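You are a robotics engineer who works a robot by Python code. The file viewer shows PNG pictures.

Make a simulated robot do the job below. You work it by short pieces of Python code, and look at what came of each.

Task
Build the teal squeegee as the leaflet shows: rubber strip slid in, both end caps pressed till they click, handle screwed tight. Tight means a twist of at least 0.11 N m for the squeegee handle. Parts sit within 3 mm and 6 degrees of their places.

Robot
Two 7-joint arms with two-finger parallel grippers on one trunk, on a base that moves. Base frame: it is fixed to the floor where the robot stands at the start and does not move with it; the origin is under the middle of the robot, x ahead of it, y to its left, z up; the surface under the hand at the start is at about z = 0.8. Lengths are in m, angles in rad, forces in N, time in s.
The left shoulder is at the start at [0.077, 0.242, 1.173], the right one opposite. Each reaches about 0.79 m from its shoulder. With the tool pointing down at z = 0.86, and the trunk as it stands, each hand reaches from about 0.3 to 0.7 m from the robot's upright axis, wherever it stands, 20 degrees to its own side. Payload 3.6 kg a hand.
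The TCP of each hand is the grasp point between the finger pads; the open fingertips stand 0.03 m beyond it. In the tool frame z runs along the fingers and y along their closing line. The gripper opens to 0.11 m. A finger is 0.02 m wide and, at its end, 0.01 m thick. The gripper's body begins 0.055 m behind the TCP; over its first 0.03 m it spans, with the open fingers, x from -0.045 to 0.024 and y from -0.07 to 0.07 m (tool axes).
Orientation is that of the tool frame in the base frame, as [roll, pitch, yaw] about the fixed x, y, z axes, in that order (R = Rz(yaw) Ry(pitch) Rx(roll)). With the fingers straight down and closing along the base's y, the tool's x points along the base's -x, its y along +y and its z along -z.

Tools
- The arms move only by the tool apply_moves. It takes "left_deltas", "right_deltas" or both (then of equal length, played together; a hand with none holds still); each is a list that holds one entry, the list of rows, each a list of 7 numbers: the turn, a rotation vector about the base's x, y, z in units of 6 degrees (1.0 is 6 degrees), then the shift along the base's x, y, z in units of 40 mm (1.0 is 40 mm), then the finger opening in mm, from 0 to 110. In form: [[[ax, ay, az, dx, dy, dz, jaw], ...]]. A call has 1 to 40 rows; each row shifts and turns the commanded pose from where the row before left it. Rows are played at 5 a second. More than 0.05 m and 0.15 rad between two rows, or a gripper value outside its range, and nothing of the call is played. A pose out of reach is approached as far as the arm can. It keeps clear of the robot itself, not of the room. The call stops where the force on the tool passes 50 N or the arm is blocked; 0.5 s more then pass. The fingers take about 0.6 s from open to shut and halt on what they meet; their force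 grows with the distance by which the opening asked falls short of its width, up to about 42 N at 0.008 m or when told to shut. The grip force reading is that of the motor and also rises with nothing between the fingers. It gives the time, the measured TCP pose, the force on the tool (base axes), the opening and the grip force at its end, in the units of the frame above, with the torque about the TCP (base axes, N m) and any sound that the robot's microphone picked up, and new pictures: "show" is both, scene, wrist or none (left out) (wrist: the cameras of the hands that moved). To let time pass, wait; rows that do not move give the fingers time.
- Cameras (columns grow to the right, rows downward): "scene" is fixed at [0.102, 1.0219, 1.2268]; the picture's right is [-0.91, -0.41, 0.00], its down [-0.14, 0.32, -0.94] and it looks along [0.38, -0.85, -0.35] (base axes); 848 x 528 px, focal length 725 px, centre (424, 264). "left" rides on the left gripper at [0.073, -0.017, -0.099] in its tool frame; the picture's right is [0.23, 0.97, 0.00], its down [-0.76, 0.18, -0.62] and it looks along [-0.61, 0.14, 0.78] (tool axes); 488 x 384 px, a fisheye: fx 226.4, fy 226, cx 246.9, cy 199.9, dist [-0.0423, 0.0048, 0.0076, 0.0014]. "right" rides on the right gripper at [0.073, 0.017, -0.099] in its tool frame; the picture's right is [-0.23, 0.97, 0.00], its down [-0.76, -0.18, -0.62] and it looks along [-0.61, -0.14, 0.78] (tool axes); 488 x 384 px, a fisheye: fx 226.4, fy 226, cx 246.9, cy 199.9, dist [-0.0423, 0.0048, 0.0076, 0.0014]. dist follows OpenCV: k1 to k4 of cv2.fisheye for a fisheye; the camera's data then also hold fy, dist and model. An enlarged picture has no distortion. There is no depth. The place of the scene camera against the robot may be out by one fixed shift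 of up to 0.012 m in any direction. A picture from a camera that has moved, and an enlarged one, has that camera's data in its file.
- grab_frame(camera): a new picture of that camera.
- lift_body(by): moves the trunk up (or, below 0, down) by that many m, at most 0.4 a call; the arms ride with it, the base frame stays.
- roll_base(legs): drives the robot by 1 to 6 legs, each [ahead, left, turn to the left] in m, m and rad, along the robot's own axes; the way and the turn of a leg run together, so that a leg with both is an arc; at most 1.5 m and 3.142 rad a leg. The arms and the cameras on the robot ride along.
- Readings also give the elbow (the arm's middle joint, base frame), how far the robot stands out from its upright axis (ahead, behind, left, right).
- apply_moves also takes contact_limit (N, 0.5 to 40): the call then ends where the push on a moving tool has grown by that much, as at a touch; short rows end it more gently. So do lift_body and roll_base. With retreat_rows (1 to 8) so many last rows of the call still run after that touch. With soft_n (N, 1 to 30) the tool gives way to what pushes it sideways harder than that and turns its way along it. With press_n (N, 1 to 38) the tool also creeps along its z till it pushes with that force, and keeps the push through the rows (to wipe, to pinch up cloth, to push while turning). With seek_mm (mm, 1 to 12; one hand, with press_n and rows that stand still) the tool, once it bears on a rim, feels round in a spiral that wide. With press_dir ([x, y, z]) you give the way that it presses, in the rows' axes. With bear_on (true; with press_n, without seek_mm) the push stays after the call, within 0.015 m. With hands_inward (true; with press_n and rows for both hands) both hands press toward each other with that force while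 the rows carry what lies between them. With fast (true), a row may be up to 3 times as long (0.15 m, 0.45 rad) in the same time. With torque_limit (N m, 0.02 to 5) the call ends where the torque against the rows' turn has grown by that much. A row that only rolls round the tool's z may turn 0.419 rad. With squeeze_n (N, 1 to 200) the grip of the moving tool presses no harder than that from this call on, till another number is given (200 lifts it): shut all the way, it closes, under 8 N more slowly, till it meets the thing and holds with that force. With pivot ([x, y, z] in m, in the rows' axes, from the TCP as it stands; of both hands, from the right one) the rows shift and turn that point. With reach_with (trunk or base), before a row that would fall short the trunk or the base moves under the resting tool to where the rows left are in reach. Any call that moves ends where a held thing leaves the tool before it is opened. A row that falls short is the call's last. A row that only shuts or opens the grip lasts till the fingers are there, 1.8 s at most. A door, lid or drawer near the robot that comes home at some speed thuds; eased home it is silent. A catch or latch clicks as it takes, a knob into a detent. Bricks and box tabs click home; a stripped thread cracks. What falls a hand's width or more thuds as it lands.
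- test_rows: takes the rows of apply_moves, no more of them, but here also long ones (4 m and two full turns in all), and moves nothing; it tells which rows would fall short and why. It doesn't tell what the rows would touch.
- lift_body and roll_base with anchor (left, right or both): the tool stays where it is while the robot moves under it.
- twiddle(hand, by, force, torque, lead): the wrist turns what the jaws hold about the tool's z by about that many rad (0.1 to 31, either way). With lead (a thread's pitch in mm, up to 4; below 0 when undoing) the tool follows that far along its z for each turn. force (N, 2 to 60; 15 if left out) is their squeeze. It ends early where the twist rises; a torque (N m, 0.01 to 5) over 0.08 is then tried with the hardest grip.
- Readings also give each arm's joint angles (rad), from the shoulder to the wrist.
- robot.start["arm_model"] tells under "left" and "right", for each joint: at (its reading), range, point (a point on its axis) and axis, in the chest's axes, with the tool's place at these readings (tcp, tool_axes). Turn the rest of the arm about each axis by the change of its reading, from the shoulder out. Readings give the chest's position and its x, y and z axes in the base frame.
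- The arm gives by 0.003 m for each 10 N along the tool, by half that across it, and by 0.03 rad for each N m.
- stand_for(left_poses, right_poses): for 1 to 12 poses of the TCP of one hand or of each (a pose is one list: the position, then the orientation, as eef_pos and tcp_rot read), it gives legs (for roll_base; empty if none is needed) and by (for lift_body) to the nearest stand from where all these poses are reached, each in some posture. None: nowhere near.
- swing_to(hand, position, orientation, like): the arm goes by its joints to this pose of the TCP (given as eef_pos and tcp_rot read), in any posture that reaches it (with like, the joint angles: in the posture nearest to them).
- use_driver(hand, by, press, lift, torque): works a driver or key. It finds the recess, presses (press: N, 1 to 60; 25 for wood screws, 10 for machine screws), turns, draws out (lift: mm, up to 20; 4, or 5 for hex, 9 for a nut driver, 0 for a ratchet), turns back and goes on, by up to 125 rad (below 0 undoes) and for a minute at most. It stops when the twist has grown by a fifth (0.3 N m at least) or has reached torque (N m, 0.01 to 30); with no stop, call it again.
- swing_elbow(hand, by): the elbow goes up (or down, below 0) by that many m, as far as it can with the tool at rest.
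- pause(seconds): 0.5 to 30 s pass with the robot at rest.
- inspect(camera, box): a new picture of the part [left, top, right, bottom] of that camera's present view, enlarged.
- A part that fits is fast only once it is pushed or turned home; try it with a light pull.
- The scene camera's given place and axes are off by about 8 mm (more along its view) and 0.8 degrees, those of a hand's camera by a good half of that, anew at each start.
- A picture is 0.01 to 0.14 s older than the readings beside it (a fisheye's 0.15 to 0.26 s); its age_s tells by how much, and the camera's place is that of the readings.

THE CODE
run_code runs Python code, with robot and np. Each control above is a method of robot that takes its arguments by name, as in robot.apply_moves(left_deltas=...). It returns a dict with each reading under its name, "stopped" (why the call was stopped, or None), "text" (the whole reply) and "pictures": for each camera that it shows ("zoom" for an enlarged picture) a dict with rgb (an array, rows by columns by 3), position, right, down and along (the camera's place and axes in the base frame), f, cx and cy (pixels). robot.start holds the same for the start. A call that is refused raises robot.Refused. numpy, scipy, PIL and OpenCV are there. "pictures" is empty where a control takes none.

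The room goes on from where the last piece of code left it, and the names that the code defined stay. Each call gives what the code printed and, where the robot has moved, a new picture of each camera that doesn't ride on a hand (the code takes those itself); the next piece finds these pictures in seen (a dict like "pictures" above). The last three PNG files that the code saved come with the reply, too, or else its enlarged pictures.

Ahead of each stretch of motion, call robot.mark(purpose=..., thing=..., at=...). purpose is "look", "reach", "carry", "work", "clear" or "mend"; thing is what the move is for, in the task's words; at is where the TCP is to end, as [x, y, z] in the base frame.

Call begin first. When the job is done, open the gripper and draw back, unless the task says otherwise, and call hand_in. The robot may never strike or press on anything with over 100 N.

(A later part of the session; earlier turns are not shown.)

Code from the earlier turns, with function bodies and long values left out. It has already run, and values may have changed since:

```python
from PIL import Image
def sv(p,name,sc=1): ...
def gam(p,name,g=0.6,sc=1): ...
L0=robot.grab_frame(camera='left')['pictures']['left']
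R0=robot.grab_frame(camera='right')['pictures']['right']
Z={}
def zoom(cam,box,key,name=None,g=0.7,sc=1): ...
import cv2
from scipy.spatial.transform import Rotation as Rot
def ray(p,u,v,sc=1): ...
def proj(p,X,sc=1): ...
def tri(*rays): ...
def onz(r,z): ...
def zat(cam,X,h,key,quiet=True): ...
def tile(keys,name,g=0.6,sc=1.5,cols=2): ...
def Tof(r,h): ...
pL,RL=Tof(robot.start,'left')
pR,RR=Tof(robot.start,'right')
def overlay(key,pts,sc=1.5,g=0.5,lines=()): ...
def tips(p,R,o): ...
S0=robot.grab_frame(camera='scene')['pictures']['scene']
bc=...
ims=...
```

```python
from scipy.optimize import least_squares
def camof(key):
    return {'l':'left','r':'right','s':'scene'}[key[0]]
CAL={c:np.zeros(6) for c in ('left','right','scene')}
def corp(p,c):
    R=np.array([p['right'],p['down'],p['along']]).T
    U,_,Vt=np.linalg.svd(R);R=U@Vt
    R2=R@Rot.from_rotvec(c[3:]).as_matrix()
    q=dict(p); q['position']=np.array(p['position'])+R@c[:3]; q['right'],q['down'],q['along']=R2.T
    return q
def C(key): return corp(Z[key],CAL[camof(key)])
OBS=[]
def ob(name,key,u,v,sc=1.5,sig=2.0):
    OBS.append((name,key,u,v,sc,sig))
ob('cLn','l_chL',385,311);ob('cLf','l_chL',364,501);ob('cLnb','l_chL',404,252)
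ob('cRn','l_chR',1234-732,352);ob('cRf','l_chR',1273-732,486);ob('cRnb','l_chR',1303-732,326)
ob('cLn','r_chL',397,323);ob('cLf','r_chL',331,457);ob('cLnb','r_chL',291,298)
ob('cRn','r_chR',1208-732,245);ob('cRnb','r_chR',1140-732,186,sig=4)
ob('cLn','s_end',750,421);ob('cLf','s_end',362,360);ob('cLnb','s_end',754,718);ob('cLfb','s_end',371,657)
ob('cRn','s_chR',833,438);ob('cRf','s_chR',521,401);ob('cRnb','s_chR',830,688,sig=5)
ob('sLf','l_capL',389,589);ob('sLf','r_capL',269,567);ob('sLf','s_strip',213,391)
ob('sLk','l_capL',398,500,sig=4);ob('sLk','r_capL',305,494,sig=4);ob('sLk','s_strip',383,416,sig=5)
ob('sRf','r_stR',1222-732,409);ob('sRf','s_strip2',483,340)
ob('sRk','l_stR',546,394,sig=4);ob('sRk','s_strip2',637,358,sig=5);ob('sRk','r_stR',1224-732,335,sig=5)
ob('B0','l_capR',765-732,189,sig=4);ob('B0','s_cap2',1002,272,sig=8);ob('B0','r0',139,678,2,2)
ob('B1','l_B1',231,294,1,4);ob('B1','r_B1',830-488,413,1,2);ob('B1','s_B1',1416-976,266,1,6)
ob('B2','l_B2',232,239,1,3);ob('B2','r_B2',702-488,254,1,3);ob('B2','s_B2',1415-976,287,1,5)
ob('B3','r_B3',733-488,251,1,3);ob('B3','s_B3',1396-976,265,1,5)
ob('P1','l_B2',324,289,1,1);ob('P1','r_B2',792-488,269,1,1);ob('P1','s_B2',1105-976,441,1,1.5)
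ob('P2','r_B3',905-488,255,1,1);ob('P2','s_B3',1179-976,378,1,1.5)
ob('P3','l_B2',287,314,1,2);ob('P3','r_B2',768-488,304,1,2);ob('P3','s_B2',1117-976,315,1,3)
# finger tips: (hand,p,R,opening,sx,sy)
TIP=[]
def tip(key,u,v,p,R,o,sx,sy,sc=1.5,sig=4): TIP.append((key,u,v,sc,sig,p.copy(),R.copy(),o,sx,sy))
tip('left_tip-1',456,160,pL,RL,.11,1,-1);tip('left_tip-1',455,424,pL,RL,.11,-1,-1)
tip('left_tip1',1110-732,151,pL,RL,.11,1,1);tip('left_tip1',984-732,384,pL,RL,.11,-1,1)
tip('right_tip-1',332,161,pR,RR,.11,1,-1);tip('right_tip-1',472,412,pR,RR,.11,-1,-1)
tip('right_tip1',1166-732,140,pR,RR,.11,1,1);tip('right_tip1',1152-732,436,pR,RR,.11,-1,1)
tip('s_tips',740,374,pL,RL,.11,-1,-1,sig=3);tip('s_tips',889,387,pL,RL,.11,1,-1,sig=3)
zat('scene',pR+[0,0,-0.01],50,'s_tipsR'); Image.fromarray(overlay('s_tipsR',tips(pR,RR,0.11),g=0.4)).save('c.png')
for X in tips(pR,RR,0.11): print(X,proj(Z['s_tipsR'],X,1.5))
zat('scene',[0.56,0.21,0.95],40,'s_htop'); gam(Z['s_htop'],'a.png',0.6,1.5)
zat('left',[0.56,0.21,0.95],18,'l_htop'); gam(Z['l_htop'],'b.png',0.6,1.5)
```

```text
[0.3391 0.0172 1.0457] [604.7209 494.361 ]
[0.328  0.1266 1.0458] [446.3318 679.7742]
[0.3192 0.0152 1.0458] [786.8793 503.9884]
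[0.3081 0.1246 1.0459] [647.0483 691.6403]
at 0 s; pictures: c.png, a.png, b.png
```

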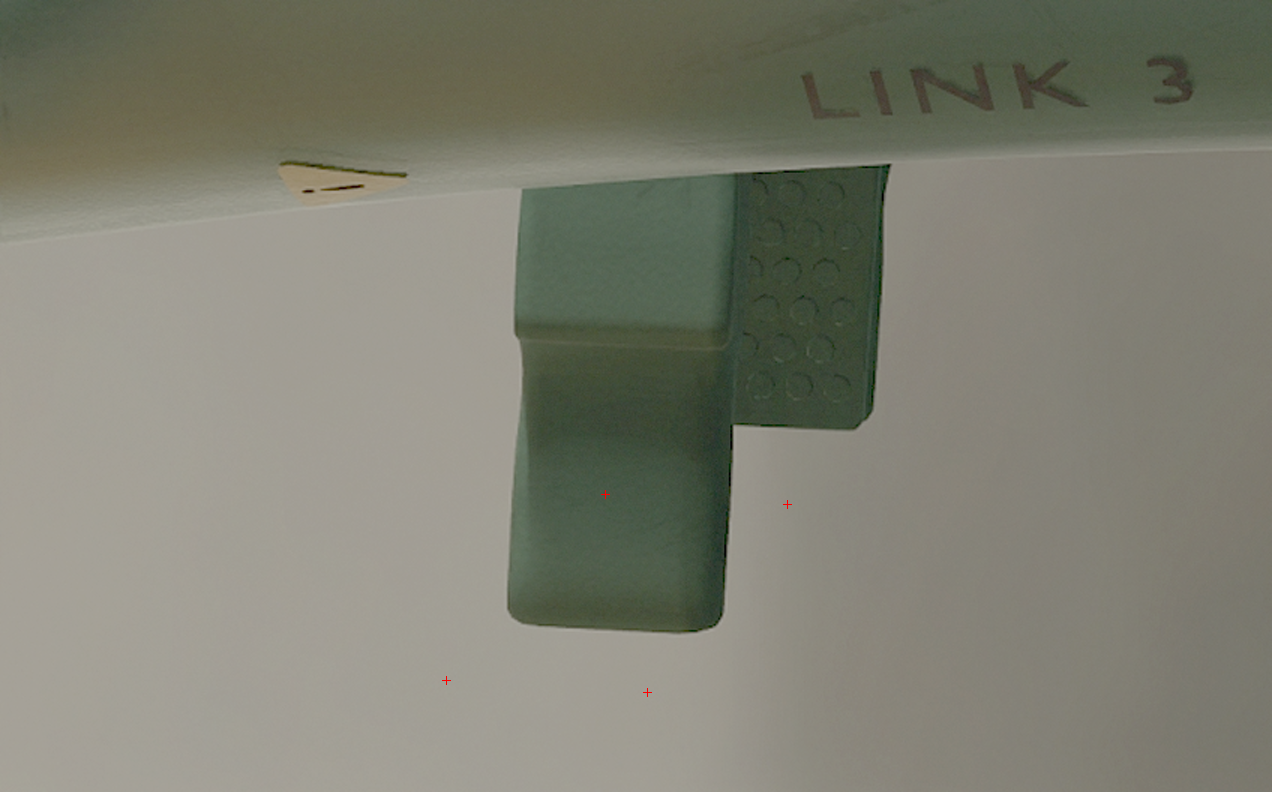

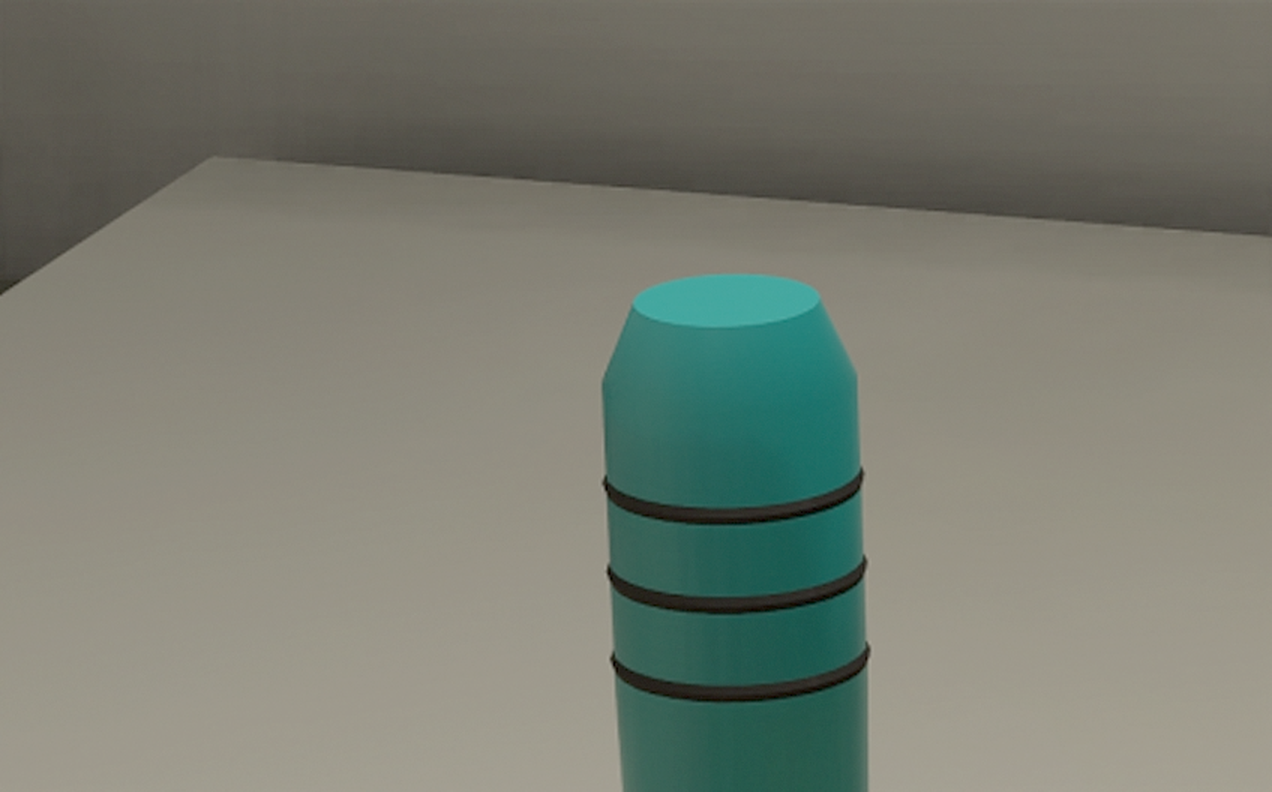

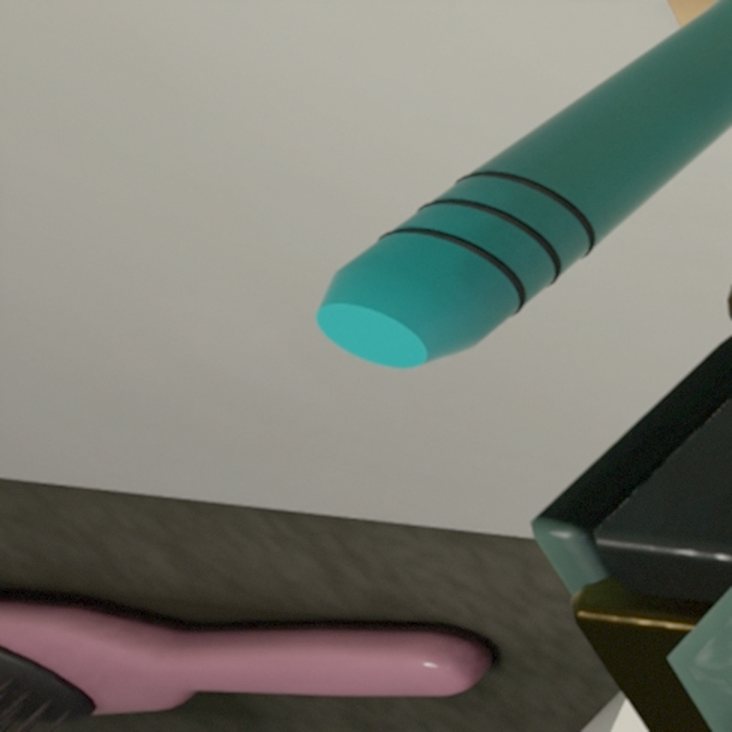

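```python
ob('H','s_htop',727,300);ob('H','l_htop',372,335)
tip('s_tipsR',860,431,pR,RR,.11,1,-1,sig=4)
PT={}; FG=np.array([0.0097,0.03,0.0]); 
LEVEL=[['B0','B1','B2','B3'],['cLn','cLf','cRn','cRf'],['cLnb','cRnb','cLfb'],['sLf','sRf']]
VERT=[('cLn','cLnb'),('cLf','cLfb'),('cRn','cRnb')]
def BA(verbose=True):
    global FG
    names=sorted({o[0] for o in OBS})
    for n in names:
        if n not in PT:
            rs=[ray(Z[o[1]],o[2],o[3],o[4]) for o in OBS if o[0]==n]
            PT[n]=tri(*rs)[0] if len(rs)>1 else onz(rs[0],0.82)
    cams=['left','right','scene']
    x0=np.concatenate([CAL[c] for c in cams]+[FG]+[PT[n] for n in names])
    keys={o[1] for o in OBS}|{t[0] for t in TIP}
    def f(x):
        cal={c:x[6*i:6*i+6] for i,c in enumerate(cams)}; fg=x[18:21]
        P={n:x[21+3*i:24+3*i] for i,n in enumerate(names)}
        Q={k:corp(Z[k],cal[camof(k)]) for k in keys}
        r=[]
        for n,k,u,v,sc,sg in OBS: r+=list((proj(Q[k],P[n],sc)-[u,v])/sg)
        for k,u,v,sc,sg,p,R,o,sx,sy in TIP: r+=list((proj(Q[k],p+R@[sx*fg[0],sy*(o/2+fg[2]),fg[1]],sc)-[u,v])/sg)
        for c in cams:
            s=(0.008,0.012) if c=='scene' else (0.004,0.007)
            r+=list(cal[c][:3]/s[0])+list(cal[c][3:]/s[1])
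        r+=list((fg-[0.0097,0.03,0])/[0.0005,0.0007,0.0007])
        for g in LEVEL:
            zs=np.array([P[n][2] for n in g]); r+=list((zs-zs.mean())/0.0003)
        for a,b in VERT: r+=list((P[a]-P[b])[:2]/0.0002)
        return np.array(r)
    s=least_squares(f,x0,x_scale=0.001,loss='soft_l1',f_scale=2)
    x=s.x
    cov=np.linalg.inv(s.jac.T@s.jac); sd=np.sqrt(np.diag(cov))
    for i,c in enumerate(cams): CAL[c]=x[6*i:6*i+6]; print(c,CAL[c],sd[6*i:6*i+6])
    FG=x[18:21]; print('FG',FG,sd[18:21],'cost',s.cost)
    r=f(x)
    for i,n in enumerate(names):
        PT[n]=x[21+3*i:24+3*i]
        if verbose: print(n,PT[n],sd[21+3*i:24+3*i],[(o[1],np.round(r[2*j:2*j+2]*o[5],1).tolist()) for j,o in enumerate(OBS) if o[0]==n])
    if verbose: print([(t[0],np.round(r[2*(len(OBS)+j):2*(len(OBS)+j)+2]*t[4],1).tolist()) for j,t in enumerate(TIP)])
BA()
```

```text
left [-0.0005  0.0036 -0.0026  0.0065 -0.0011  0.    ] [0.0004 0.0006 0.0008 0.0022 0.0019 0.001 ]
right [-0.0021 -0.0004  0.0111 -0.0019 -0.0049  0.0004] [0.0002 0.0005 0.0008 0.0021 0.0011 0.0009]
scene [-0.0047  0.0034 -0.0035 -0.0042 -0.0049  0.0054] [0.0009 0.001  0.0017 0.0012 0.0013 0.0019]
FG [0.0097 0.0299 0.0008] [0.0001 0.0007 0.0002] cost 13.180415509022705
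B0 [0.3348 0.1046 0.811 ] [0.0007 0.001  0.0011] [('l_capR', [-0.2, -0.9]), ('s_cap2', [0.4, 5.3]), ('r0', [-0.1, 2.2])]
B1 [0.28   0.5198 0.8109] [0.0007 0.0006 0.001 ] [('l_B1', [-0.5, -0.4]), ('r_B1', [0.9, -0.1]), ('s_B1', [-0.9, -1.1])]
B2 [0.5757 0.559  0.811 ] [0.001  0.0008 0.0011] [('l_B2', [-0.5, 1.0]), ('r_B2', [0.3, -0.3]), ('s_B2', [0.4, 0.5])]
B3 [0.6309 0.144  0.811 ] [0.0013 0.0008 0.0011] [('r_B3', [-0.1, 0.6]), ('s_B3', [0.5, 1.2])]
H [0.5694 0.1957 0.9463] [0.0009 0.001  0.001 ] [('s_htop', [-0.1, -0.1]), ('l_htop', [0.0, -0.3])]
P1 [0.5858 0.5894 0.8103] [0.0009 0.0007 0.0011] [('l_B2', [0.4, -0.5]), ('r_B2', [-0.1, 0.1]), ('s_B2', [-0.2, -0.3])]
P2 [0.6386 0.1913 0.8107] [0.001  0.0004 0.0012] [('r_B3', [-0.0, -0.3]), ('s_B3', [-0.2, -0.3])]
P3 [0.5917 0.5804 0.817 ] [0.001  0.0007 0.0012] [('l_B2', [0.1, -1.5]), ('r_B2', [-0.2, -2.3]), ('s_B2', [-1.7, -1.9])]
cLf [0.4004 0.4659 0.8334] [0.0006 0.0004 0.0009] [('l_chL', [-0.0, 0.6]), ('r_chL', [0.6, 0.9]), ('s_end', [0.5, 0.3])]
cLfb [0.4004 0.4659 0.8114] [0.0006 0.0004 0.001 ] [('s_end', [-0.0, -0.3])]
cLn [0.3748 0.4624 0.8334] [0.0005 0.0004 0.0009] [('l_chL', [0.0, 0.3]), ('r_chL', [1.4, 0.3]), ('s_end', [0.1, 0.3])]
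cLnb [0.3748 0.4625 0.8116] [0.0006 0.0004 0.0009] [('l_chL', [0.6, -0.4]), ('r_chL', [-1.6, 0.8]), ('s_end', [0.2, -0.4])]
cRf [0.4293 0.2479 0.8335] [0.0006 0.0006 0.0009] [('l_chR', [-0.4, 0.1]), ('s_chR', [-0.1, 0.4])]
cRn [0.4036 0.2445 0.8335] [0.0005 0.0003 0.0009] [('l_chR', [-0.7, 0.2]), ('r_chR', [0.2, 0.6]), ('s_chR', [-0.0, 0.7])]
cRnb [0.4036 0.2445 0.8116] [0.0006 0.0004 0.0009] [('l_chR', [1.1, -1.1]), ('r_chR', [-1.9, -1.2]), ('s_chR', [-1.0, -2.7])]
sLf [0.5261 0.4812 0.8272] [0.0008 0.0005 0.001 ] [('l_capL', [-0.8, 1.3]), ('r_capL', [0.7, -0.1]), ('s_strip', [0.4, 0.3])]
sLk [0.5086 0.4788 0.8272] [0.0008 0.0006 0.0011] [('l_capL', [-0.8, 4.0]), ('r_capL', [0.1, -0.7]), ('s_strip', [2.1, 2.0])]
sRf [0.5547 0.2657 0.8274] [0.0008 0.0004 0.001 ] [('r_stR', [-0.1, 1.0]), ('s_strip2', [0.4, 0.9])]
sRk [0.5373 0.2628 0.8273] [0.0009 0.0006 0.0011] [('l_stR', [0.3, 1.1]), ('s_strip2', [-0.4, -1.0]), ('r_stR', [-0.8, -2.8])]
[('left_tip-1', [-0.1, -0.2]), ('left_tip-1', [-0.0, 1.5]), ('left_tip1', [-0.8, -0.6]), ('left_tip1', [0.4, -0.7]), ('right_tip-1', [0.1, 0.5]), ('right_tip-1', [0.3, 0.5]), ('right_tip1', [-0.9, -1.2]), ('right_tip1', [0.3, -1.3]), ('s_tips', [-0.5, 1.1]), ('s_tips', [-0.9, 0.7]), ('s_tipsR', [-0.4, -5.3])]
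at 0 s; pictures: none, as the robot has not moved
```

```python
def onp(r,P0,n):
    o,d=r; return o+d*((np.array(P0)-o)@n)/(d@n)
def cr(key,u,v,sc=1.5): return ray(C(key),u,v,sc)
uu=(PT['cLn']+PT['cLf']-PT['cRn']-PT['cRf'])/2; print(np.linalg.norm(uu)); uu[2]=0; uu/=np.linalg.norm(uu)
nn=np.array([uu[1],-uu[0],0]); zz=np.array([0,0,1.])
print(uu,nn,np.degrees(np.arctan2(nn[1],nn[0])))
ZB=0.8115
CC=(PT['cLn']+PT['cLf']+PT['cRn']+PT['cRf'])/4; CC[2]=ZB+0.011
M=np.array([nn,uu,zz]).T
def loc(X): return M.T@(X-CC)*1000
def wor(a): return CC+M@np.array(a)/1000
print('CC',CC)
for n,(u,v) in dict(slotTo=(366,484),slotTi=(423,493),slotBo=(368,532),slotBi=(424,540),chTL=(422,471),chTR=(527,487),chBL=(425,566),chBR=(529,583),sqTL=(570,483),sqTR=(702,503),sqBL=(573,601),sqBR=(704,622)).items():
    print(n,loc(onp(cr('s_end',u,v),PT['cLn'],uu)))
for n in ['sLf','sLk','sRf','sRk','H','B0','B1','B2','B3','P1','P2']: print(n,loc(PT[n]))
for n,(u,v) in dict(webT=(213,391),webB=(214,410),kB=(384,436)).items(): print(n,loc(onp(cr('s_strip',u,v),PT['sLf'],uu)))
X,e=tri(cr('s_strip',472,443),cr('l_capL',405,453),cr('r_capL',322,454)); print('beadL',loc(X),e)
X,e=tri(cr('s_strip2',710,381),cr('l_stR',539,353)); print('beadR',loc(X),e)
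X,e=tri(cr('s_strip',677,293),cr('l_capL',185,389),cr('r_capL',111,468)); print('blockL top corner',loc(X),e)
print('blockL bot',loc(onz(cr('s_strip',684,398),ZB)),loc(onz(cr('s_strip',716,360),ZB)),loc(onz(cr('s_strip',585,385),ZB)))
print('blockR bot',loc(onz(cr('s_strip2',616,673),ZB)),loc(onz(cr('s_strip2',641,640),ZB)),loc(onz(cr('s_strip2',527,661),ZB)))
for n,(u,v) in dict(bossTopEnd=(652,348),bossBotEnd=(622,655),tipT=(832,470),tipB=(818,581),tipC=(827,526),thrT=(802,456),thrB=(780,590),thr0=(655,436),bossC=(637,502)).items(): print(n,loc(onp(cr('s_stud',u,v),CC,uu)))
```

```text
0.21984403776137895
[-0.1311  0.9914  0.    ] [0.9914 0.1311 0.    ] 7.530519298019324
CC [0.402  0.3552 0.8225]
slotTo [ 12.9693 109.8784   1.7391]
slotTi [  9.1116 109.8784   1.7475]
slotBo [ 12.926  109.8784  -1.8221]
slotBi [  9.128  109.8784  -1.7459]
chTL [  9.1401 109.8784   3.3724]
chTR [  2.0671 109.8784   3.4266]
chBL [  9.1067 109.8784  -3.6781]
chBR [  2.079  109.8784  -3.6919]
sqTL [ -0.8336 109.8784   4.2299]
sqTR [ -9.6502 109.8784   4.3032]
sqBL [ -0.868  109.8784  -4.504 ]
sqBR [ -9.6537 109.8784  -4.4878]
sLf [139.5179 108.6651   4.6567]
sLk [121.837  108.5606   4.6547]
sRf [ 139.5967 -108.6711    4.8675]
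sRk [ 121.9971 -109.3426    4.8332]
H [ 145.0718 -180.0134  123.7595]
B0 [ -99.4938 -239.5895  -11.4688]
B1 [-99.4209 179.1781 -11.586 ]
B2 [198.893  179.3175 -11.5364]
B3 [ 199.211  -239.3708  -11.5128]
P1 [212.8481 208.1328 -12.1747]
P2 [ 213.0334 -193.4586  -11.8382]
webT [139.5575 108.6651   4.6868]
webB [139.6352 108.6651   2.6301]
kB [122.0523 108.6651   2.7478]
beadL [112.906  108.8291   3.7124] [0.1, 0.4, 0.5]
beadR [ 113.7975 -109.9277    2.7455] [0.0, 0.0]
blockL top corner [108.8055  73.8746   0.8121] [0.5, 0.4, 0.3]
blockL bot [108.4517  73.6062 -11.    ] [108.4435  66.1324 -11.    ] [118.7777  74.032  -11.    ]
blockR bot [108.4753 -66.6267 -11.    ] [108.7508 -74.6107 -11.    ] [118.4761 -66.6937 -11.    ]
bossTopEnd [-29.9982  -0.      12.5907]
bossBotEnd [-28.0014  -0.     -12.5896]
tipT [-43.273   -0.       4.7814]
tipB [-42.3817  -0.      -4.315 ]
tipC [-42.975  -0.      0.225]
thrT [-41.0695   0.       5.574 ]
thrB [-39.6065  -0.      -5.4752]
thr0 [-30.2838  -0.       5.5605]
bossC [-29.0059  -0.       0.0329]
at 0 s; pictures: none, as the robot has not moved
```

```python
def T3(*a):
    X,e=tri(*[cr(*t) for t in a]); return np.round(loc(X),2),e
# cap L peg
print('L root top near',T3(('s_strip',947,500),('l_capL',416,196)))
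print('L root top far',T3(('s_strip',861,517),('l_capL',446,240)))
print('L sh top near',T3(('s_strip',976,551),('l_capL',472,171),('r_capL',472,192)))
print('L sh top far',T3(('s_strip',888,570),('l_capL',501,213),('r_capL',492,219)))
print('L tip top near',T3(('s_strip',970,581),('l_capL',492,165),('r_capL',488,183)))
print('L tip top far',T3(('s_strip',909,593),('l_capL',511,194),('r_capL',499,201)))
print('R sh top a',T3(('s_cap2',556,459),('r_capR',1138-732,391),('l_capR',1243-732,463)))
print('R sh top b',T3(('s_cap2',501,415),('r_capR',1089-732,452)))
print('R tip top a',T3(('s_cap2',519,473),('r_capR',1141-732,408),('l_capR',1264-732,482)))
print('R tip top b',T3(('s_cap2',479,445),('r_capR',1106-732,451),('l_capR',1249-732,500)))
print('R root a',T3(('s_cap2',665,434),('l_capR',1190-732,407)))
print('R root b',T3(('s_cap2',608,392),('l_capR',1167-732,437)))
AM=robot.start['arm_model']
def fk(h,q,full=False):
    m=AM[h]; R=np.eye(3); t=np.zeros(3); pts=[]; axs=[]
    for i in range(7):
        a=np.array(m['axis'][i]);a/=np.linalg.norm(a);p=np.array(m['point'][i])
        pts.append(R@p+t); axs.append(R@a)
        Ri=Rot.from_rotvec(a*(q[i]-m['at'][i])).as_matrix()
        t=R@(p-Ri@p)+t; R=R@Ri
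    P=R@np.array(m['tcp'])+t; Rt=R@np.array(m['tool_axes']).T
    return (P,Rt,pts,axs) if full else (P,Rt)
Rc0=np.array(robot.start['chest axes']).T; pc0=np.array(robot.start['chest position'])
for h in('left','right'):
    P,R=fk(h,AM[h]['at']); print(pc0+Rc0@P,Rot.from_matrix(Rc0@R).as_euler('xyz'))
    P,R,pts,axs=fk(h,np.zeros(7),True); print(P,R,np.array(pts),np.array(axs))
r=robot.test_rows(right_deltas=[[[0,0,-15,2,0,-4,60]]]); print(r)
```

```text
L root top near (array([ 66.23, 106.25,   3.81]), [0.1, 0.1])
L root top far (array([ 72.64, 111.27,   3.92]), [0.1, 0.1])
L sh top near (array([ 60.43, 113.54,   3.55]), [0.2, 0.2, 0.3])
L sh top far (array([ 66.72, 118.69,   3.74]), [0.1, 0.2, 0.0])
L tip top near (array([ 59.78, 116.42,   2.41]), [0.1, 0.1, 0.0])
L tip top far (array([ 64.16, 119.77,   2.4 ]), [0.3, 0.3, 0.0])
R sh top a (array([ -76.23, -161.39,    4.43]), [0.3, 0.2, 0.4])
R sh top b (array([ -71.03, -166.96,    4.62]), [0.0, 0.0])
R tip top a (array([ -73.65, -160.56,    2.99]), [0.1, 0.2, 0.1])
R tip top b (array([ -69.98, -164.6 ,    2.98]), [0.2, 0.1, 0.1])
R root a (array([ -83.3 , -167.54,    4.33]), [0.0, 0.0])
R root b (array([ -77.88, -173.49,    4.55]), [0.1, 0.1])
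[0.3106 0.4941 1.0725] [ 3.1407  0.0001 -3.0407]
[ 0.0199  0.2417 -0.7898] [[-1.     -0.0001  0.0006]
 [-0.0001  1.      0.0003]
 [-0.0006  0.0003 -1.    ]] [[ 0.0193  0.1735  0.0002]
 [ 0.0193  0.2415  0.0002]
 [ 0.0194  0.2415 -0.0934]
 [ 0.0487  0.2416 -0.3118]
 [ 0.0196  0.2416 -0.4039]
 [ 0.0197  0.2416 -0.5998]
 [ 0.0199  0.2416 -0.6548]] [[ 0.     -1.     -0.0002]
 [ 1.     -0.      0.0005]
 [-0.0006 -0.0002  1.    ]
 [ 0.0001 -1.     -0.0003]
 [-0.0006 -0.0003  1.    ]
 [-0.0002 -0.8661  0.4999]
 [-0.0006 -0.0003  1.    ]]
[0.3236 0.0705 1.0769] [ 3.1411 -0.0011 -3.0415]
[ 0.0198 -0.2416 -0.7898] [[-1.      0.0002  0.0007]
 [ 0.0001  1.      0.0003]
 [-0.0007  0.0003 -1.    ]] [[ 0.0193 -0.1739  0.0002]
 [ 0.0192 -0.2419  0.0002]
 [ 0.0193 -0.2419 -0.0935]
 [ 0.0486 -0.2418 -0.3118]
 [ 0.0195 -0.2417 -0.404 ]
 [ 0.0196 -0.2416 -0.5998]
 [ 0.0197 -0.2416 -0.6548]] [[ 0.     -1.     -0.0002]
 [-1.      0.     -0.0005]
 [ 0.0005  0.0003 -1.    ]
 [-0.0001 -1.     -0.0004]
 [ 0.0006  0.0004 -1.    ]
 [ 0.0003 -0.8658 -0.5005]
 [ 0.0007  0.0003 -1.    ]]
{'stopped': None, 'text': 'every row is in reach', 'every row is in reach': '', 'pictures': {}}
at 0 s; pictures: scene
```

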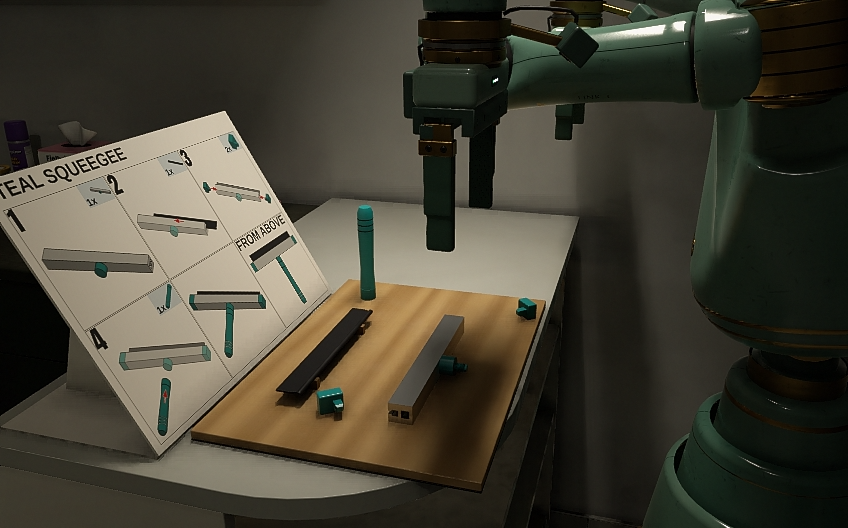

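```python
def ov(key,lines=(),pts=(),sc=1.5,g=0.6):
    a=(255*(Z[key]['rgb']/255.)**g).astype(np.uint8)
    a=cv2.resize(a,None,fx=sc,fy=sc,interpolation=cv2.INTER_CUBIC)
    P=C(key)
    for X in pts:
        u,v=proj(P,X,sc)
        if abs(u)<1e4 and abs(v)<1e4: cv2.drawMarker(a,(int(round(u)),int(round(v))),(255,0,0),cv2.MARKER_CROSS,9,1)
    for A,B in lines:
        if min((A-P['position'])@P['along'],(B-P['position'])@P['along'])<0.01: continue
        u=proj(P,A,sc);w=proj(P,B,sc)
        if max(abs(u).max(),abs(w).max())<3e4: cv2.line(a,tuple(int(round(t*16)) for t in u),tuple(int(round(t*16)) for t in w),(255,40,40),1,cv2.LINE_AA,4)
    return a
def box(o,R,lo,hi):
    L=[]
    for ax in range(3):
        i,j=[k for k in range(3) if k!=ax]
        for a in (lo[i],hi[i]):
            for b in (lo[j],hi[j]):
                A=np.zeros(3);A[i]=a;A[j]=b;B=A.copy();A[ax]=lo[ax];B[ax]=hi[ax]
                L.append((o+R@A/1000,o+R@B/1000))
    return L
def circ(o,R,c,ax,r,N=24):
    i,j=[k for k in range(3) if k!=ax]; P=[]
    for t in np.linspace(0,2*np.pi,N+1):
        A=np.array(c,float);A[i]+=r*np.cos(t);A[j]+=r*np.sin(t);P.append(o+R@A/1000)
    return list(zip(P[:-1],P[1:]))
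def Rz(deg): return Rot.from_euler('z',deg,degrees=True).as_matrix()
def Rx(deg): return Rot.from_euler('x',deg,degrees=True).as_matrix()
def Ry(deg): return Rot.from_euler('y',deg,degrees=True).as_matrix()
# cap frame: x as the channel's n when on the right end, y along the peg, origin on the front face
def capm(o,R): return box(o,R,(-13,-12,-11),(13,0,11))+box(o,R,(-9.25,0,-4),(-1.25,9.4,4))+box(o,R,(-8,12,-2.75),(-2.5,12,2.75))
def chanm(o,R): 
    L=box(o,R,(-13,-110,-11),(13,110,11))+circ(o,R,(-29,0,0),0,11)+circ(o,R,(-43,0,0),0,4)
    for e in(-110,110): L+=box(o,R,(-9.65,e,-4.4),(-0.85,e,4.4))+box(o,R,(2.07,e,-3.55),(9.12,e,3.55))
    return L
def stripm(o,R): return box(o,R,(3,-109,-1),(26,109,1))+circ(o,R,(0,106,0),1,3)+circ(o,R,(0,-106,0),1,3)+circ(o,R,(0,109,0),1,1.7)+circ(o,R,(0,-109,0),1,1.7)
capL=(wor([73.5,112,0]),M@Rz(38.3)); capR=(wor([-77.1,-174.4,0]),M@Rz(42.3-90)); strip=(wor([113.3,0,3.7]),M)
Image.fromarray(ov('s_strip',capm(*capL)+stripm(*strip))).save('a.png')
Image.fromarray(np.hstack([ov('l_capL',capm(*capL)+stripm(*strip)),ov('r_capR',capm(*capR))])).save('b.png')
H=PT['H'].copy(); Hb=H.copy();Hb[2]=ZB
hl=circ(Hb,M,(0,0,0),2,11)+circ(Hb,M,(0,0,17),2,11)+circ(Hb,M,(0,0,135),2,8)+circ(Hb,M,(0,0,127.5),2,11)+circ(Hb,M,(0,0,104),2,11)
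Image.fromarray(np.vstack([np.hstack([ov('s_B3',hl,sc=1),ov('s_htop',hl,sc=1)]),np.hstack([ov('s_cap2',capm(*capR),sc=1),ov('s_stud',chanm(CC,M),sc=1)])])).save('c.png')
```

```text
at 0 s; pictures: a.png, b.png, c.png
```

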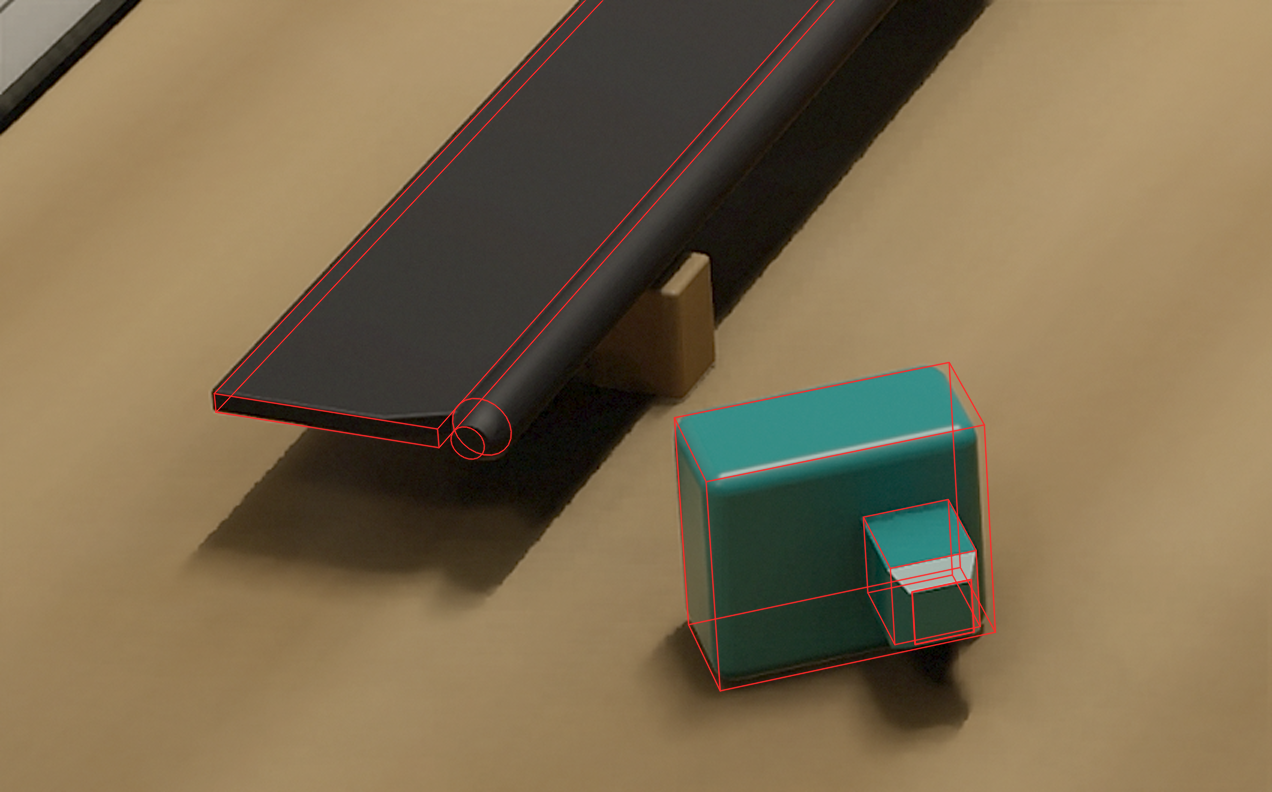

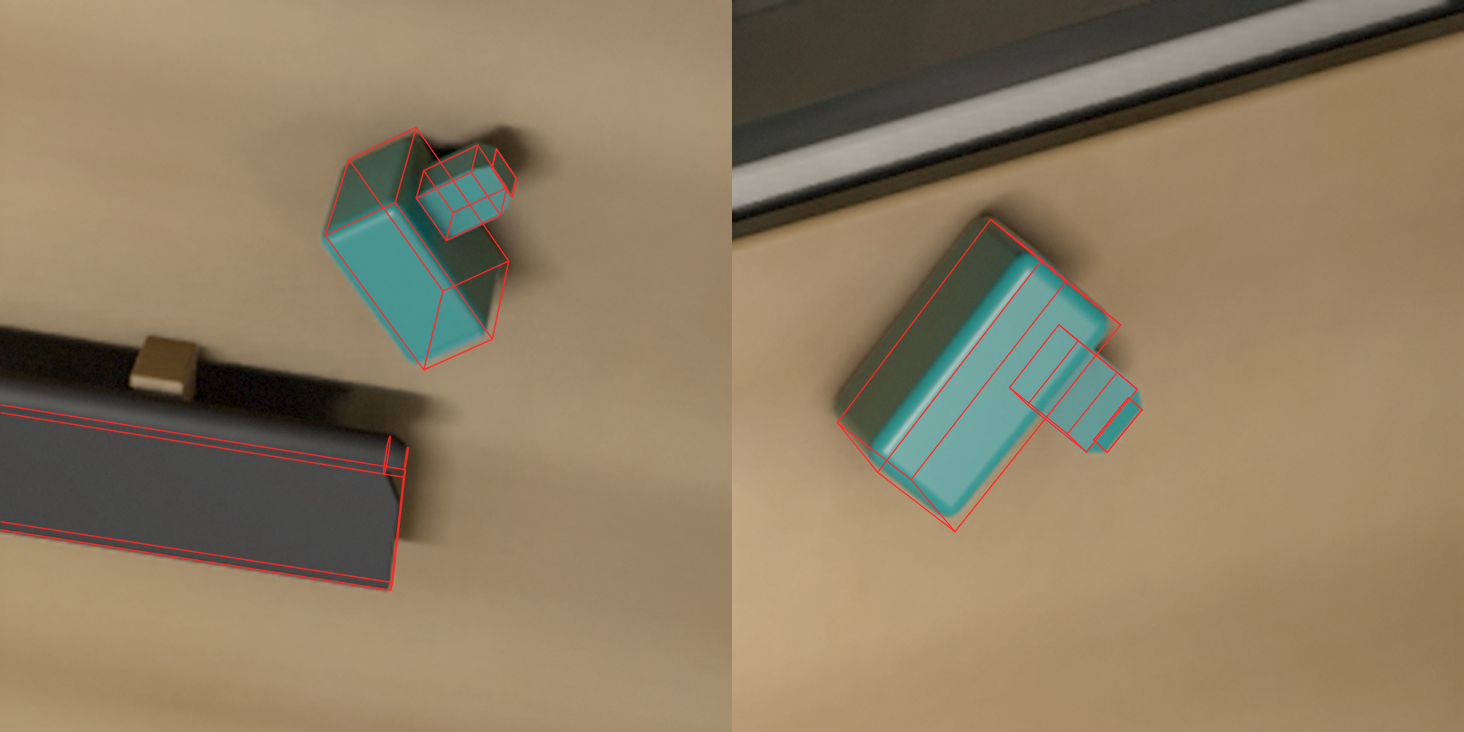

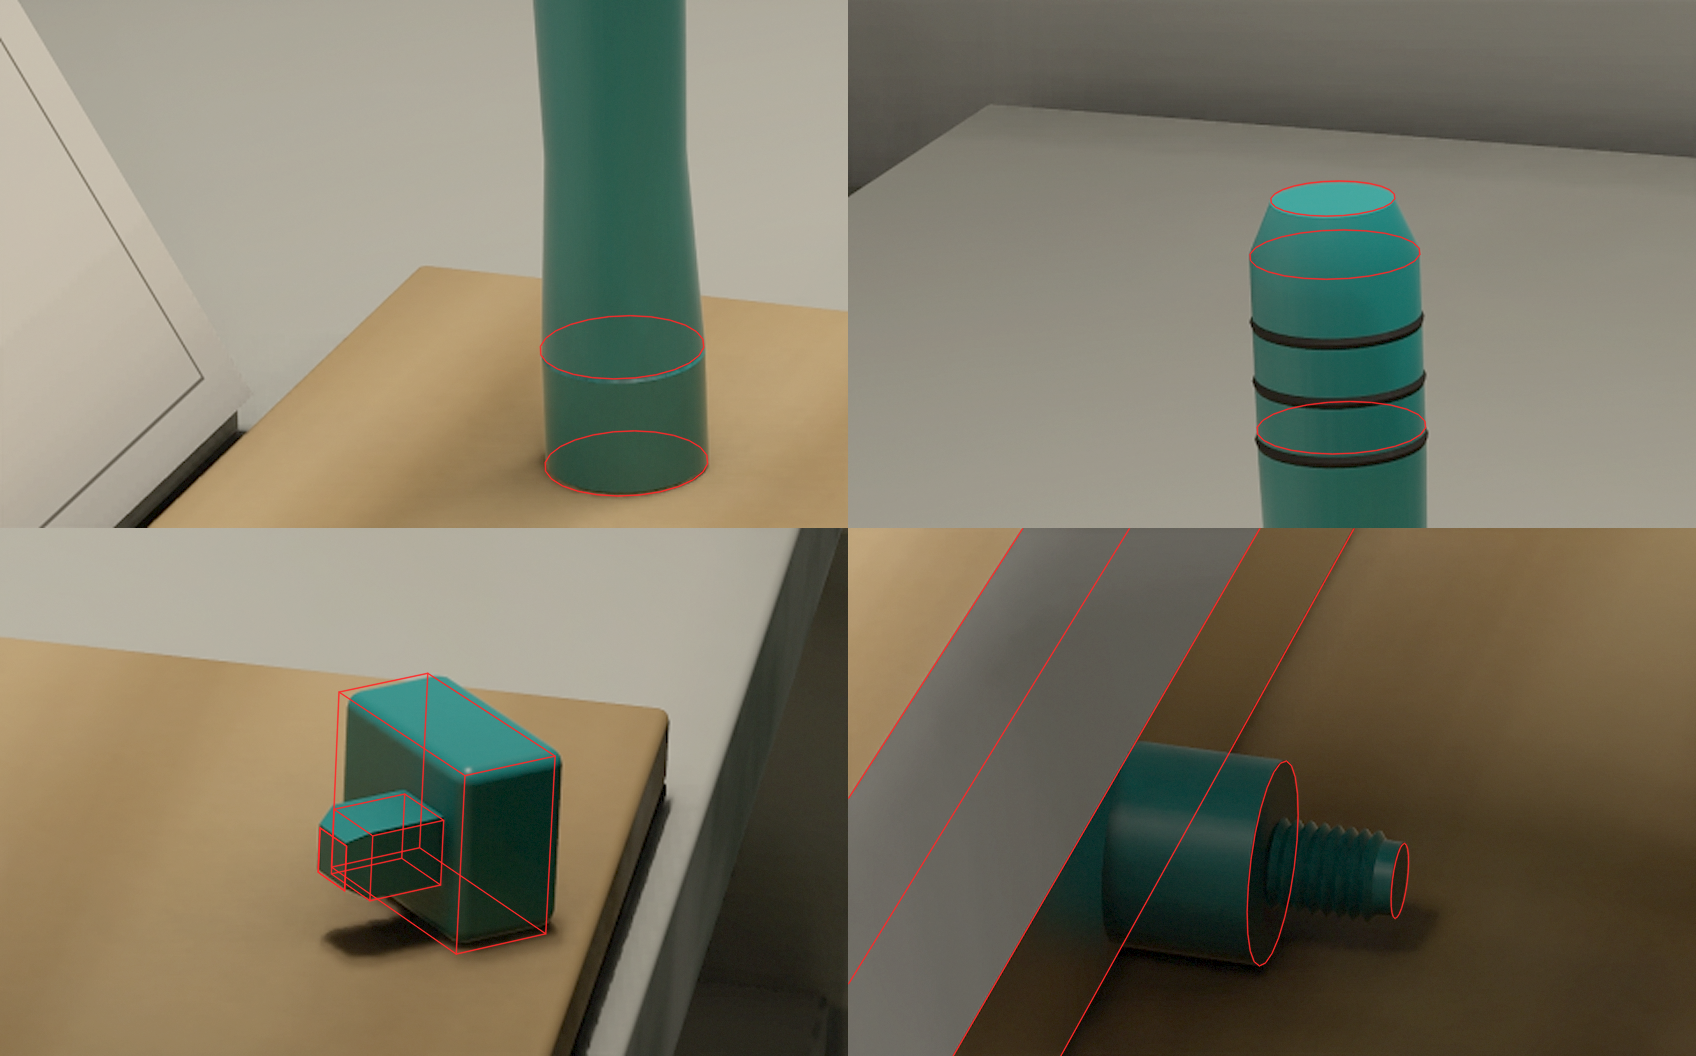

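```python
from scipy.spatial.transform import Slerp
RNG=np.array(AM['left']['range'])
def toolR(x,z):
    x=np.array(x,float);z=np.array(z,float);z/=np.linalg.norm(z);x-=z*(x@z);x/=np.linalg.norm(x)
    return np.array([x,np.cross(z,x),z]).T
def chest(bx,by,hd,dz=0):
    R=Rz(hd); return np.array([bx,by,dz])+R@(pc0-np.array([0,0,0])),R@Rc0
def ikstep(h,q,P,R,its=12):
    q=np.array(q,float); mid=RNG.mean(1); half=(RNG[:,1]-RNG[:,0])/2
    for it in range(its):
        p,Rt,pts,axs=fk(h,q,True)
        J=np.array([np.r_[np.cross(a,p-t),a*0.2] for a,t in zip(axs,pts)]).T
        e=np.r_[P-p,0.2*Rot.from_matrix(R@Rt.T).as_rotvec()]
        Ji=J.T@np.linalg.inv(J@J.T+1e-5*np.eye(6))
        g=-((q-mid)/half)**5*0.05*(it<its-3)
        dq=Ji@e+(np.eye(7)-Ji@J)@g
        q=np.clip(q+np.clip(dq,-.2,.2),RNG[:,0],RNG[:,1])
    return q,np.linalg.norm(e)
def track(h,q,seq,ch,show=True):
    pc,Rc=ch; P0,R0_=fk(h,q); worst=0; out=[]
    for name,P,R in seq:
        P1=Rc.T@(P-pc);R1=Rc.T@R; rv=Rot.from_matrix(R1@R0_.T).as_rotvec(); w=0; mg=9
        for s in np.linspace(0,1,11)[1:]:
            q,e=ikstep(h,q,P0+(P1-P0)*s,Rot.from_rotvec(rv*s).as_matrix()@R0_,8); w=max(w,e); mg=min(mg,np.min(np.minimum(q-RNG[:,0],RNG[:,1]-q)))
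        P0,R0_=P1,R1
        el=pc+Rc@fk(h,q,True)[2][3]
        if show: print(f'{h} {name:10s} err {w*1000:5.1f} margin {mg:.2f}',np.round(q,2),'elbow',np.round(loc(el)))
    return q
def grip_on(obj,off,tilt=0,flip=False):
    # tool x along the part's +y (or -y), fingertip centre at off (mm, part axes), leaning back by tilt
    o,R=obj; Rt=R@Rx(tilt)@toolR([0,-1 if flip else 1,0],[0,0,-1])
    return o+R@np.array(off)/1000-Rt[:,2]*0.03,Rt
chan=(CC,M)
def plan(bn,bu,dz,phi,th,air,flipL=False,show=True):
    b=wor([bn,bu,0]); ch=chest(b[0],b[1],7.53,dz)
    Rair=M@Rz(phi)@np.array([[0,0,-1],[-1,0,0],[0,1,0]]).T; cair=(wor(air),Rair)
    gl=lambda c: grip_on(c,[0,40,2.7],0,flipL)
    track('left',AM['left']['at'],[('grip',*gl(chan)),('up',*gl((CC+[0,0,0.06],M))),('away',*gl((wor([air[0],260,air[2]]),Rair))),('air',*gl(cair))],ch)
    capend=(cair[0]+Rair@[0,0.11,0],Rair@Rx(180))
    hR=M@toolR([0,1,0],[0,0,-1])
    track('right',AM['right']['at'],[('strip',*grip_on(strip,[11.5,-45,-7])),('ins0',*grip_on((wor([5.6,-222,0]),M),[11.5,-45,-7])),('ins1',*grip_on((wor([5.6,-80,0]),M),[11.5,-45,-7])),
      ('capR',*grip_on(capR,[0,-12,-7])),('capRin',*grip_on((wor([0,-110,0]),M),[0,-12,-7])),('capL',*grip_on(capL,[0,-12,-3],th)),('capLin',*grip_on(capend,[0,-12,-3],th)),
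      ('handle',H+[0,0,-0.015],hR),('screw',cair[0]+[0,0,0.043+0.12],hR)],ch)
plan(-445,0,0,30,30,[40,40,170])
```

```text
left grip       err 245.8 margin 0.00 [ 0.46 -0.4  -0.11  1.74  1.11  2.86  0.17] elbow [-256.  117.   87.]
left up         err 336.0 margin 0.00 [ 0.64 -0.4   0.11  1.95  0.27  2.86 -0.32] elbow [-209.  123.  109.]
left away       err 433.6 margin 0.00 [2.09 0.2  2.57 2.01 0.6  2.65 0.47] elbow [-76. 319. 435.]
left air        err 163.7 margin 0.00 [ 2.16 -0.4   2.57  2.32  1.13  2.86  0.38] elbow [-92. 134. 452.]
right strip      err   0.0 margin 0.45 [ 1.57  0.13 -1.77  1.06 -2.06  1.55 -1.08] elbow [ -60. -253.  295.]
right ins0       err   0.0 margin 0.62 [ 1.62  0.91 -1.89  1.84 -2.16  1.43 -1.01] elbow [-158. -471.  320.]
right ins1       err   0.0 margin 0.66 [ 1.59  0.54 -1.84  1.77 -2.2   1.5  -0.73] elbow [ -90. -378.  306.]
right capR       err   0.0 margin 0.29 [ 1.52  0.83 -1.85  2.22 -2.42  1.58  0.25] elbow [-145. -454.  295.]
right capRin     err   0.0 margin 0.33 [ 1.65  0.53 -1.93  1.84 -2.16  1.43 -0.63] elbow [ -87. -377.  320.]
right capL       err   0.0 margin 0.12 [ 1.44 -0.28 -1.68  0.35 -1.58  1.61 -2.2 ] elbow [ -89. -129.  266.]
right capLin     err   0.0 margin 0.29 [ 0.76  0.91 -1.04  2.09 -0.8   0.63 -0.14] elbow [-237. -472.  184.]
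right handle     err   0.0 margin 0.54 [ 1.75  0.47 -1.79  1.26 -1.98  1.65 -1.29] elbow [ -77. -358.  352.]
right screw      err   0.0 margin 0.42 [ 2.2   0.02 -1.68  1.22 -1.77  2.02 -1.04] elbow [ -88. -217.  489.]
at 0 s; pictures: none, as the robot has not moved
```

```python
def planL(bn,bu,dz,phi,air,seed,flipL=False):
    b=wor([bn,bu,0]); ch=chest(b[0],b[1],7.53,dz); pc,Rc=ch
    Rair=M@Rz(phi)@np.array([[0,0,-1],[-1,0,0],[0,1,0]]).T; cair=(wor(air),Rair)
    gl=lambda c: grip_on(c,[0,40,2.7],0,flipL)
    P,R=gl((CC+[0,0,0.1],M))
    best=None
    for q7 in(-2,0,2):
        q,e=ikstep('left',list(seed)+[q7],Rc.T@(P-pc),Rc.T@R,40)
        if best is None or e<best[1]-1e-4: best=(q,e)
    print('seed',best)
    track('left',best[0],[('grip',*gl(chan)),('up',*gl((CC+[0,0,0.06],M))),('away',*gl((wor([air[0],260,air[2]]),Rair))),('air',*gl(cair))],ch)
for flip in (False,True):
  for seed in ([1.6,0.5,-1.85,1.8,-2.2,1.5],[1.6,0.5,-1.85,1.8,1.5,-1.5]):
    planL(-445,30,0,30,[40,60,170],seed,flip)
```

```text
seed (array([ 1.5065,  0.2459, -1.4023,  1.7196, -2.4981,  2.1198,  2.2835]), np.float64(7.126278420633838e-13))
left grip       err   0.0 margin 0.39 [ 1.46  0.24 -1.65  1.63 -2.38  1.74  2.46] elbow [-70. 317. 267.]
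left up         err   0.0 margin 0.50 [ 1.63  0.25 -1.67  1.7  -2.23  1.76  2.48] elbow [-61. 321. 317.]
left away       err   0.0 margin 0.16 [ 0.01  1.21 -0.25  2.07 -0.37  0.59  2.65] elbow [-358.  561.  232.]
left air        err   0.0 margin 0.29 [ 0.67  0.84 -1.05  2.21  0.08 -0.16  2.42] elbow [-244.  487.  161.]
seed (array([ 2.04  ,  0.1693, -2.0261,  1.7197,  2.2224, -1.352 ,  0.2313]), np.float64(6.4093389171219375e-12))
left grip       err   0.0 margin 0.56 [ 1.64  0.2  -1.88  1.63  1.89 -1.49  0.32] elbow [-59. 308. 315.]
left up         err   0.0 margin 0.61 [ 1.67  0.25 -1.72  1.7   2.01 -1.7   0.41] elbow [-60. 319. 329.]
left away       err  10.1 margin 0.00 [-0.04  1.11 -0.14  2.07  2.86 -0.63  0.02] elbow [-368.  550.  207.]
left air        err   0.0 margin 0.14 [ 1.04  0.92 -1.47  2.21  2.07  0.33  0.32] elbow [-202.  502.  218.]
seed (array([ 1.617 ,  0.2574, -1.5307,  1.7194, -2.3119,  1.9498, -0.7479]), np.float64(7.998889199114581e-13))
left grip       err   0.0 margin 0.57 [ 1.57  0.22 -1.79  1.63 -2.21  1.59 -0.59] elbow [-63. 313. 296.]
left up         err   0.0 margin 0.62 [ 1.75  0.23 -1.81  1.7  -2.05  1.59 -0.58] elbow [-58. 315. 350.]
left away       err   0.0 margin 0.44 [ 0.18  1.34 -0.51  2.07 -0.03  0.59 -0.79] elbow [-341.  572.  266.]
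left air        err   0.0 margin 0.29 [ 0.71  0.85 -1.09  2.21 -0.12 -0.17 -0.5 ] elbow [-239.  490.  167.]
seed (array([ 1.6218,  0.258 , -1.5363,  1.7193,  2.1011, -1.9427, -2.6222]), np.float64(1.507716785485132e-12))
left grip       err   0.0 margin 0.29 [ 1.32  0.24 -1.48  1.63  1.8  -1.93 -2.71] elbow [-83. 317. 230.]
left up         err   0.0 margin 0.30 [ 1.42  0.25 -1.43  1.7   1.98 -2.06 -2.6 ] elbow [-72. 320. 262.]
left away       err   0.0 margin 0.25 [-0.06  0.81  0.08  2.07  2.43 -0.89 -2.64] elbow [-386.  499.  136.]
left air        err   0.0 margin 0.29 [ 0.19  0.37 -0.39  2.21  1.39 -0.75 -2.05] elbow [-332.  375.   58.]
at 0 s; pictures: none, as the robot has not moved
```

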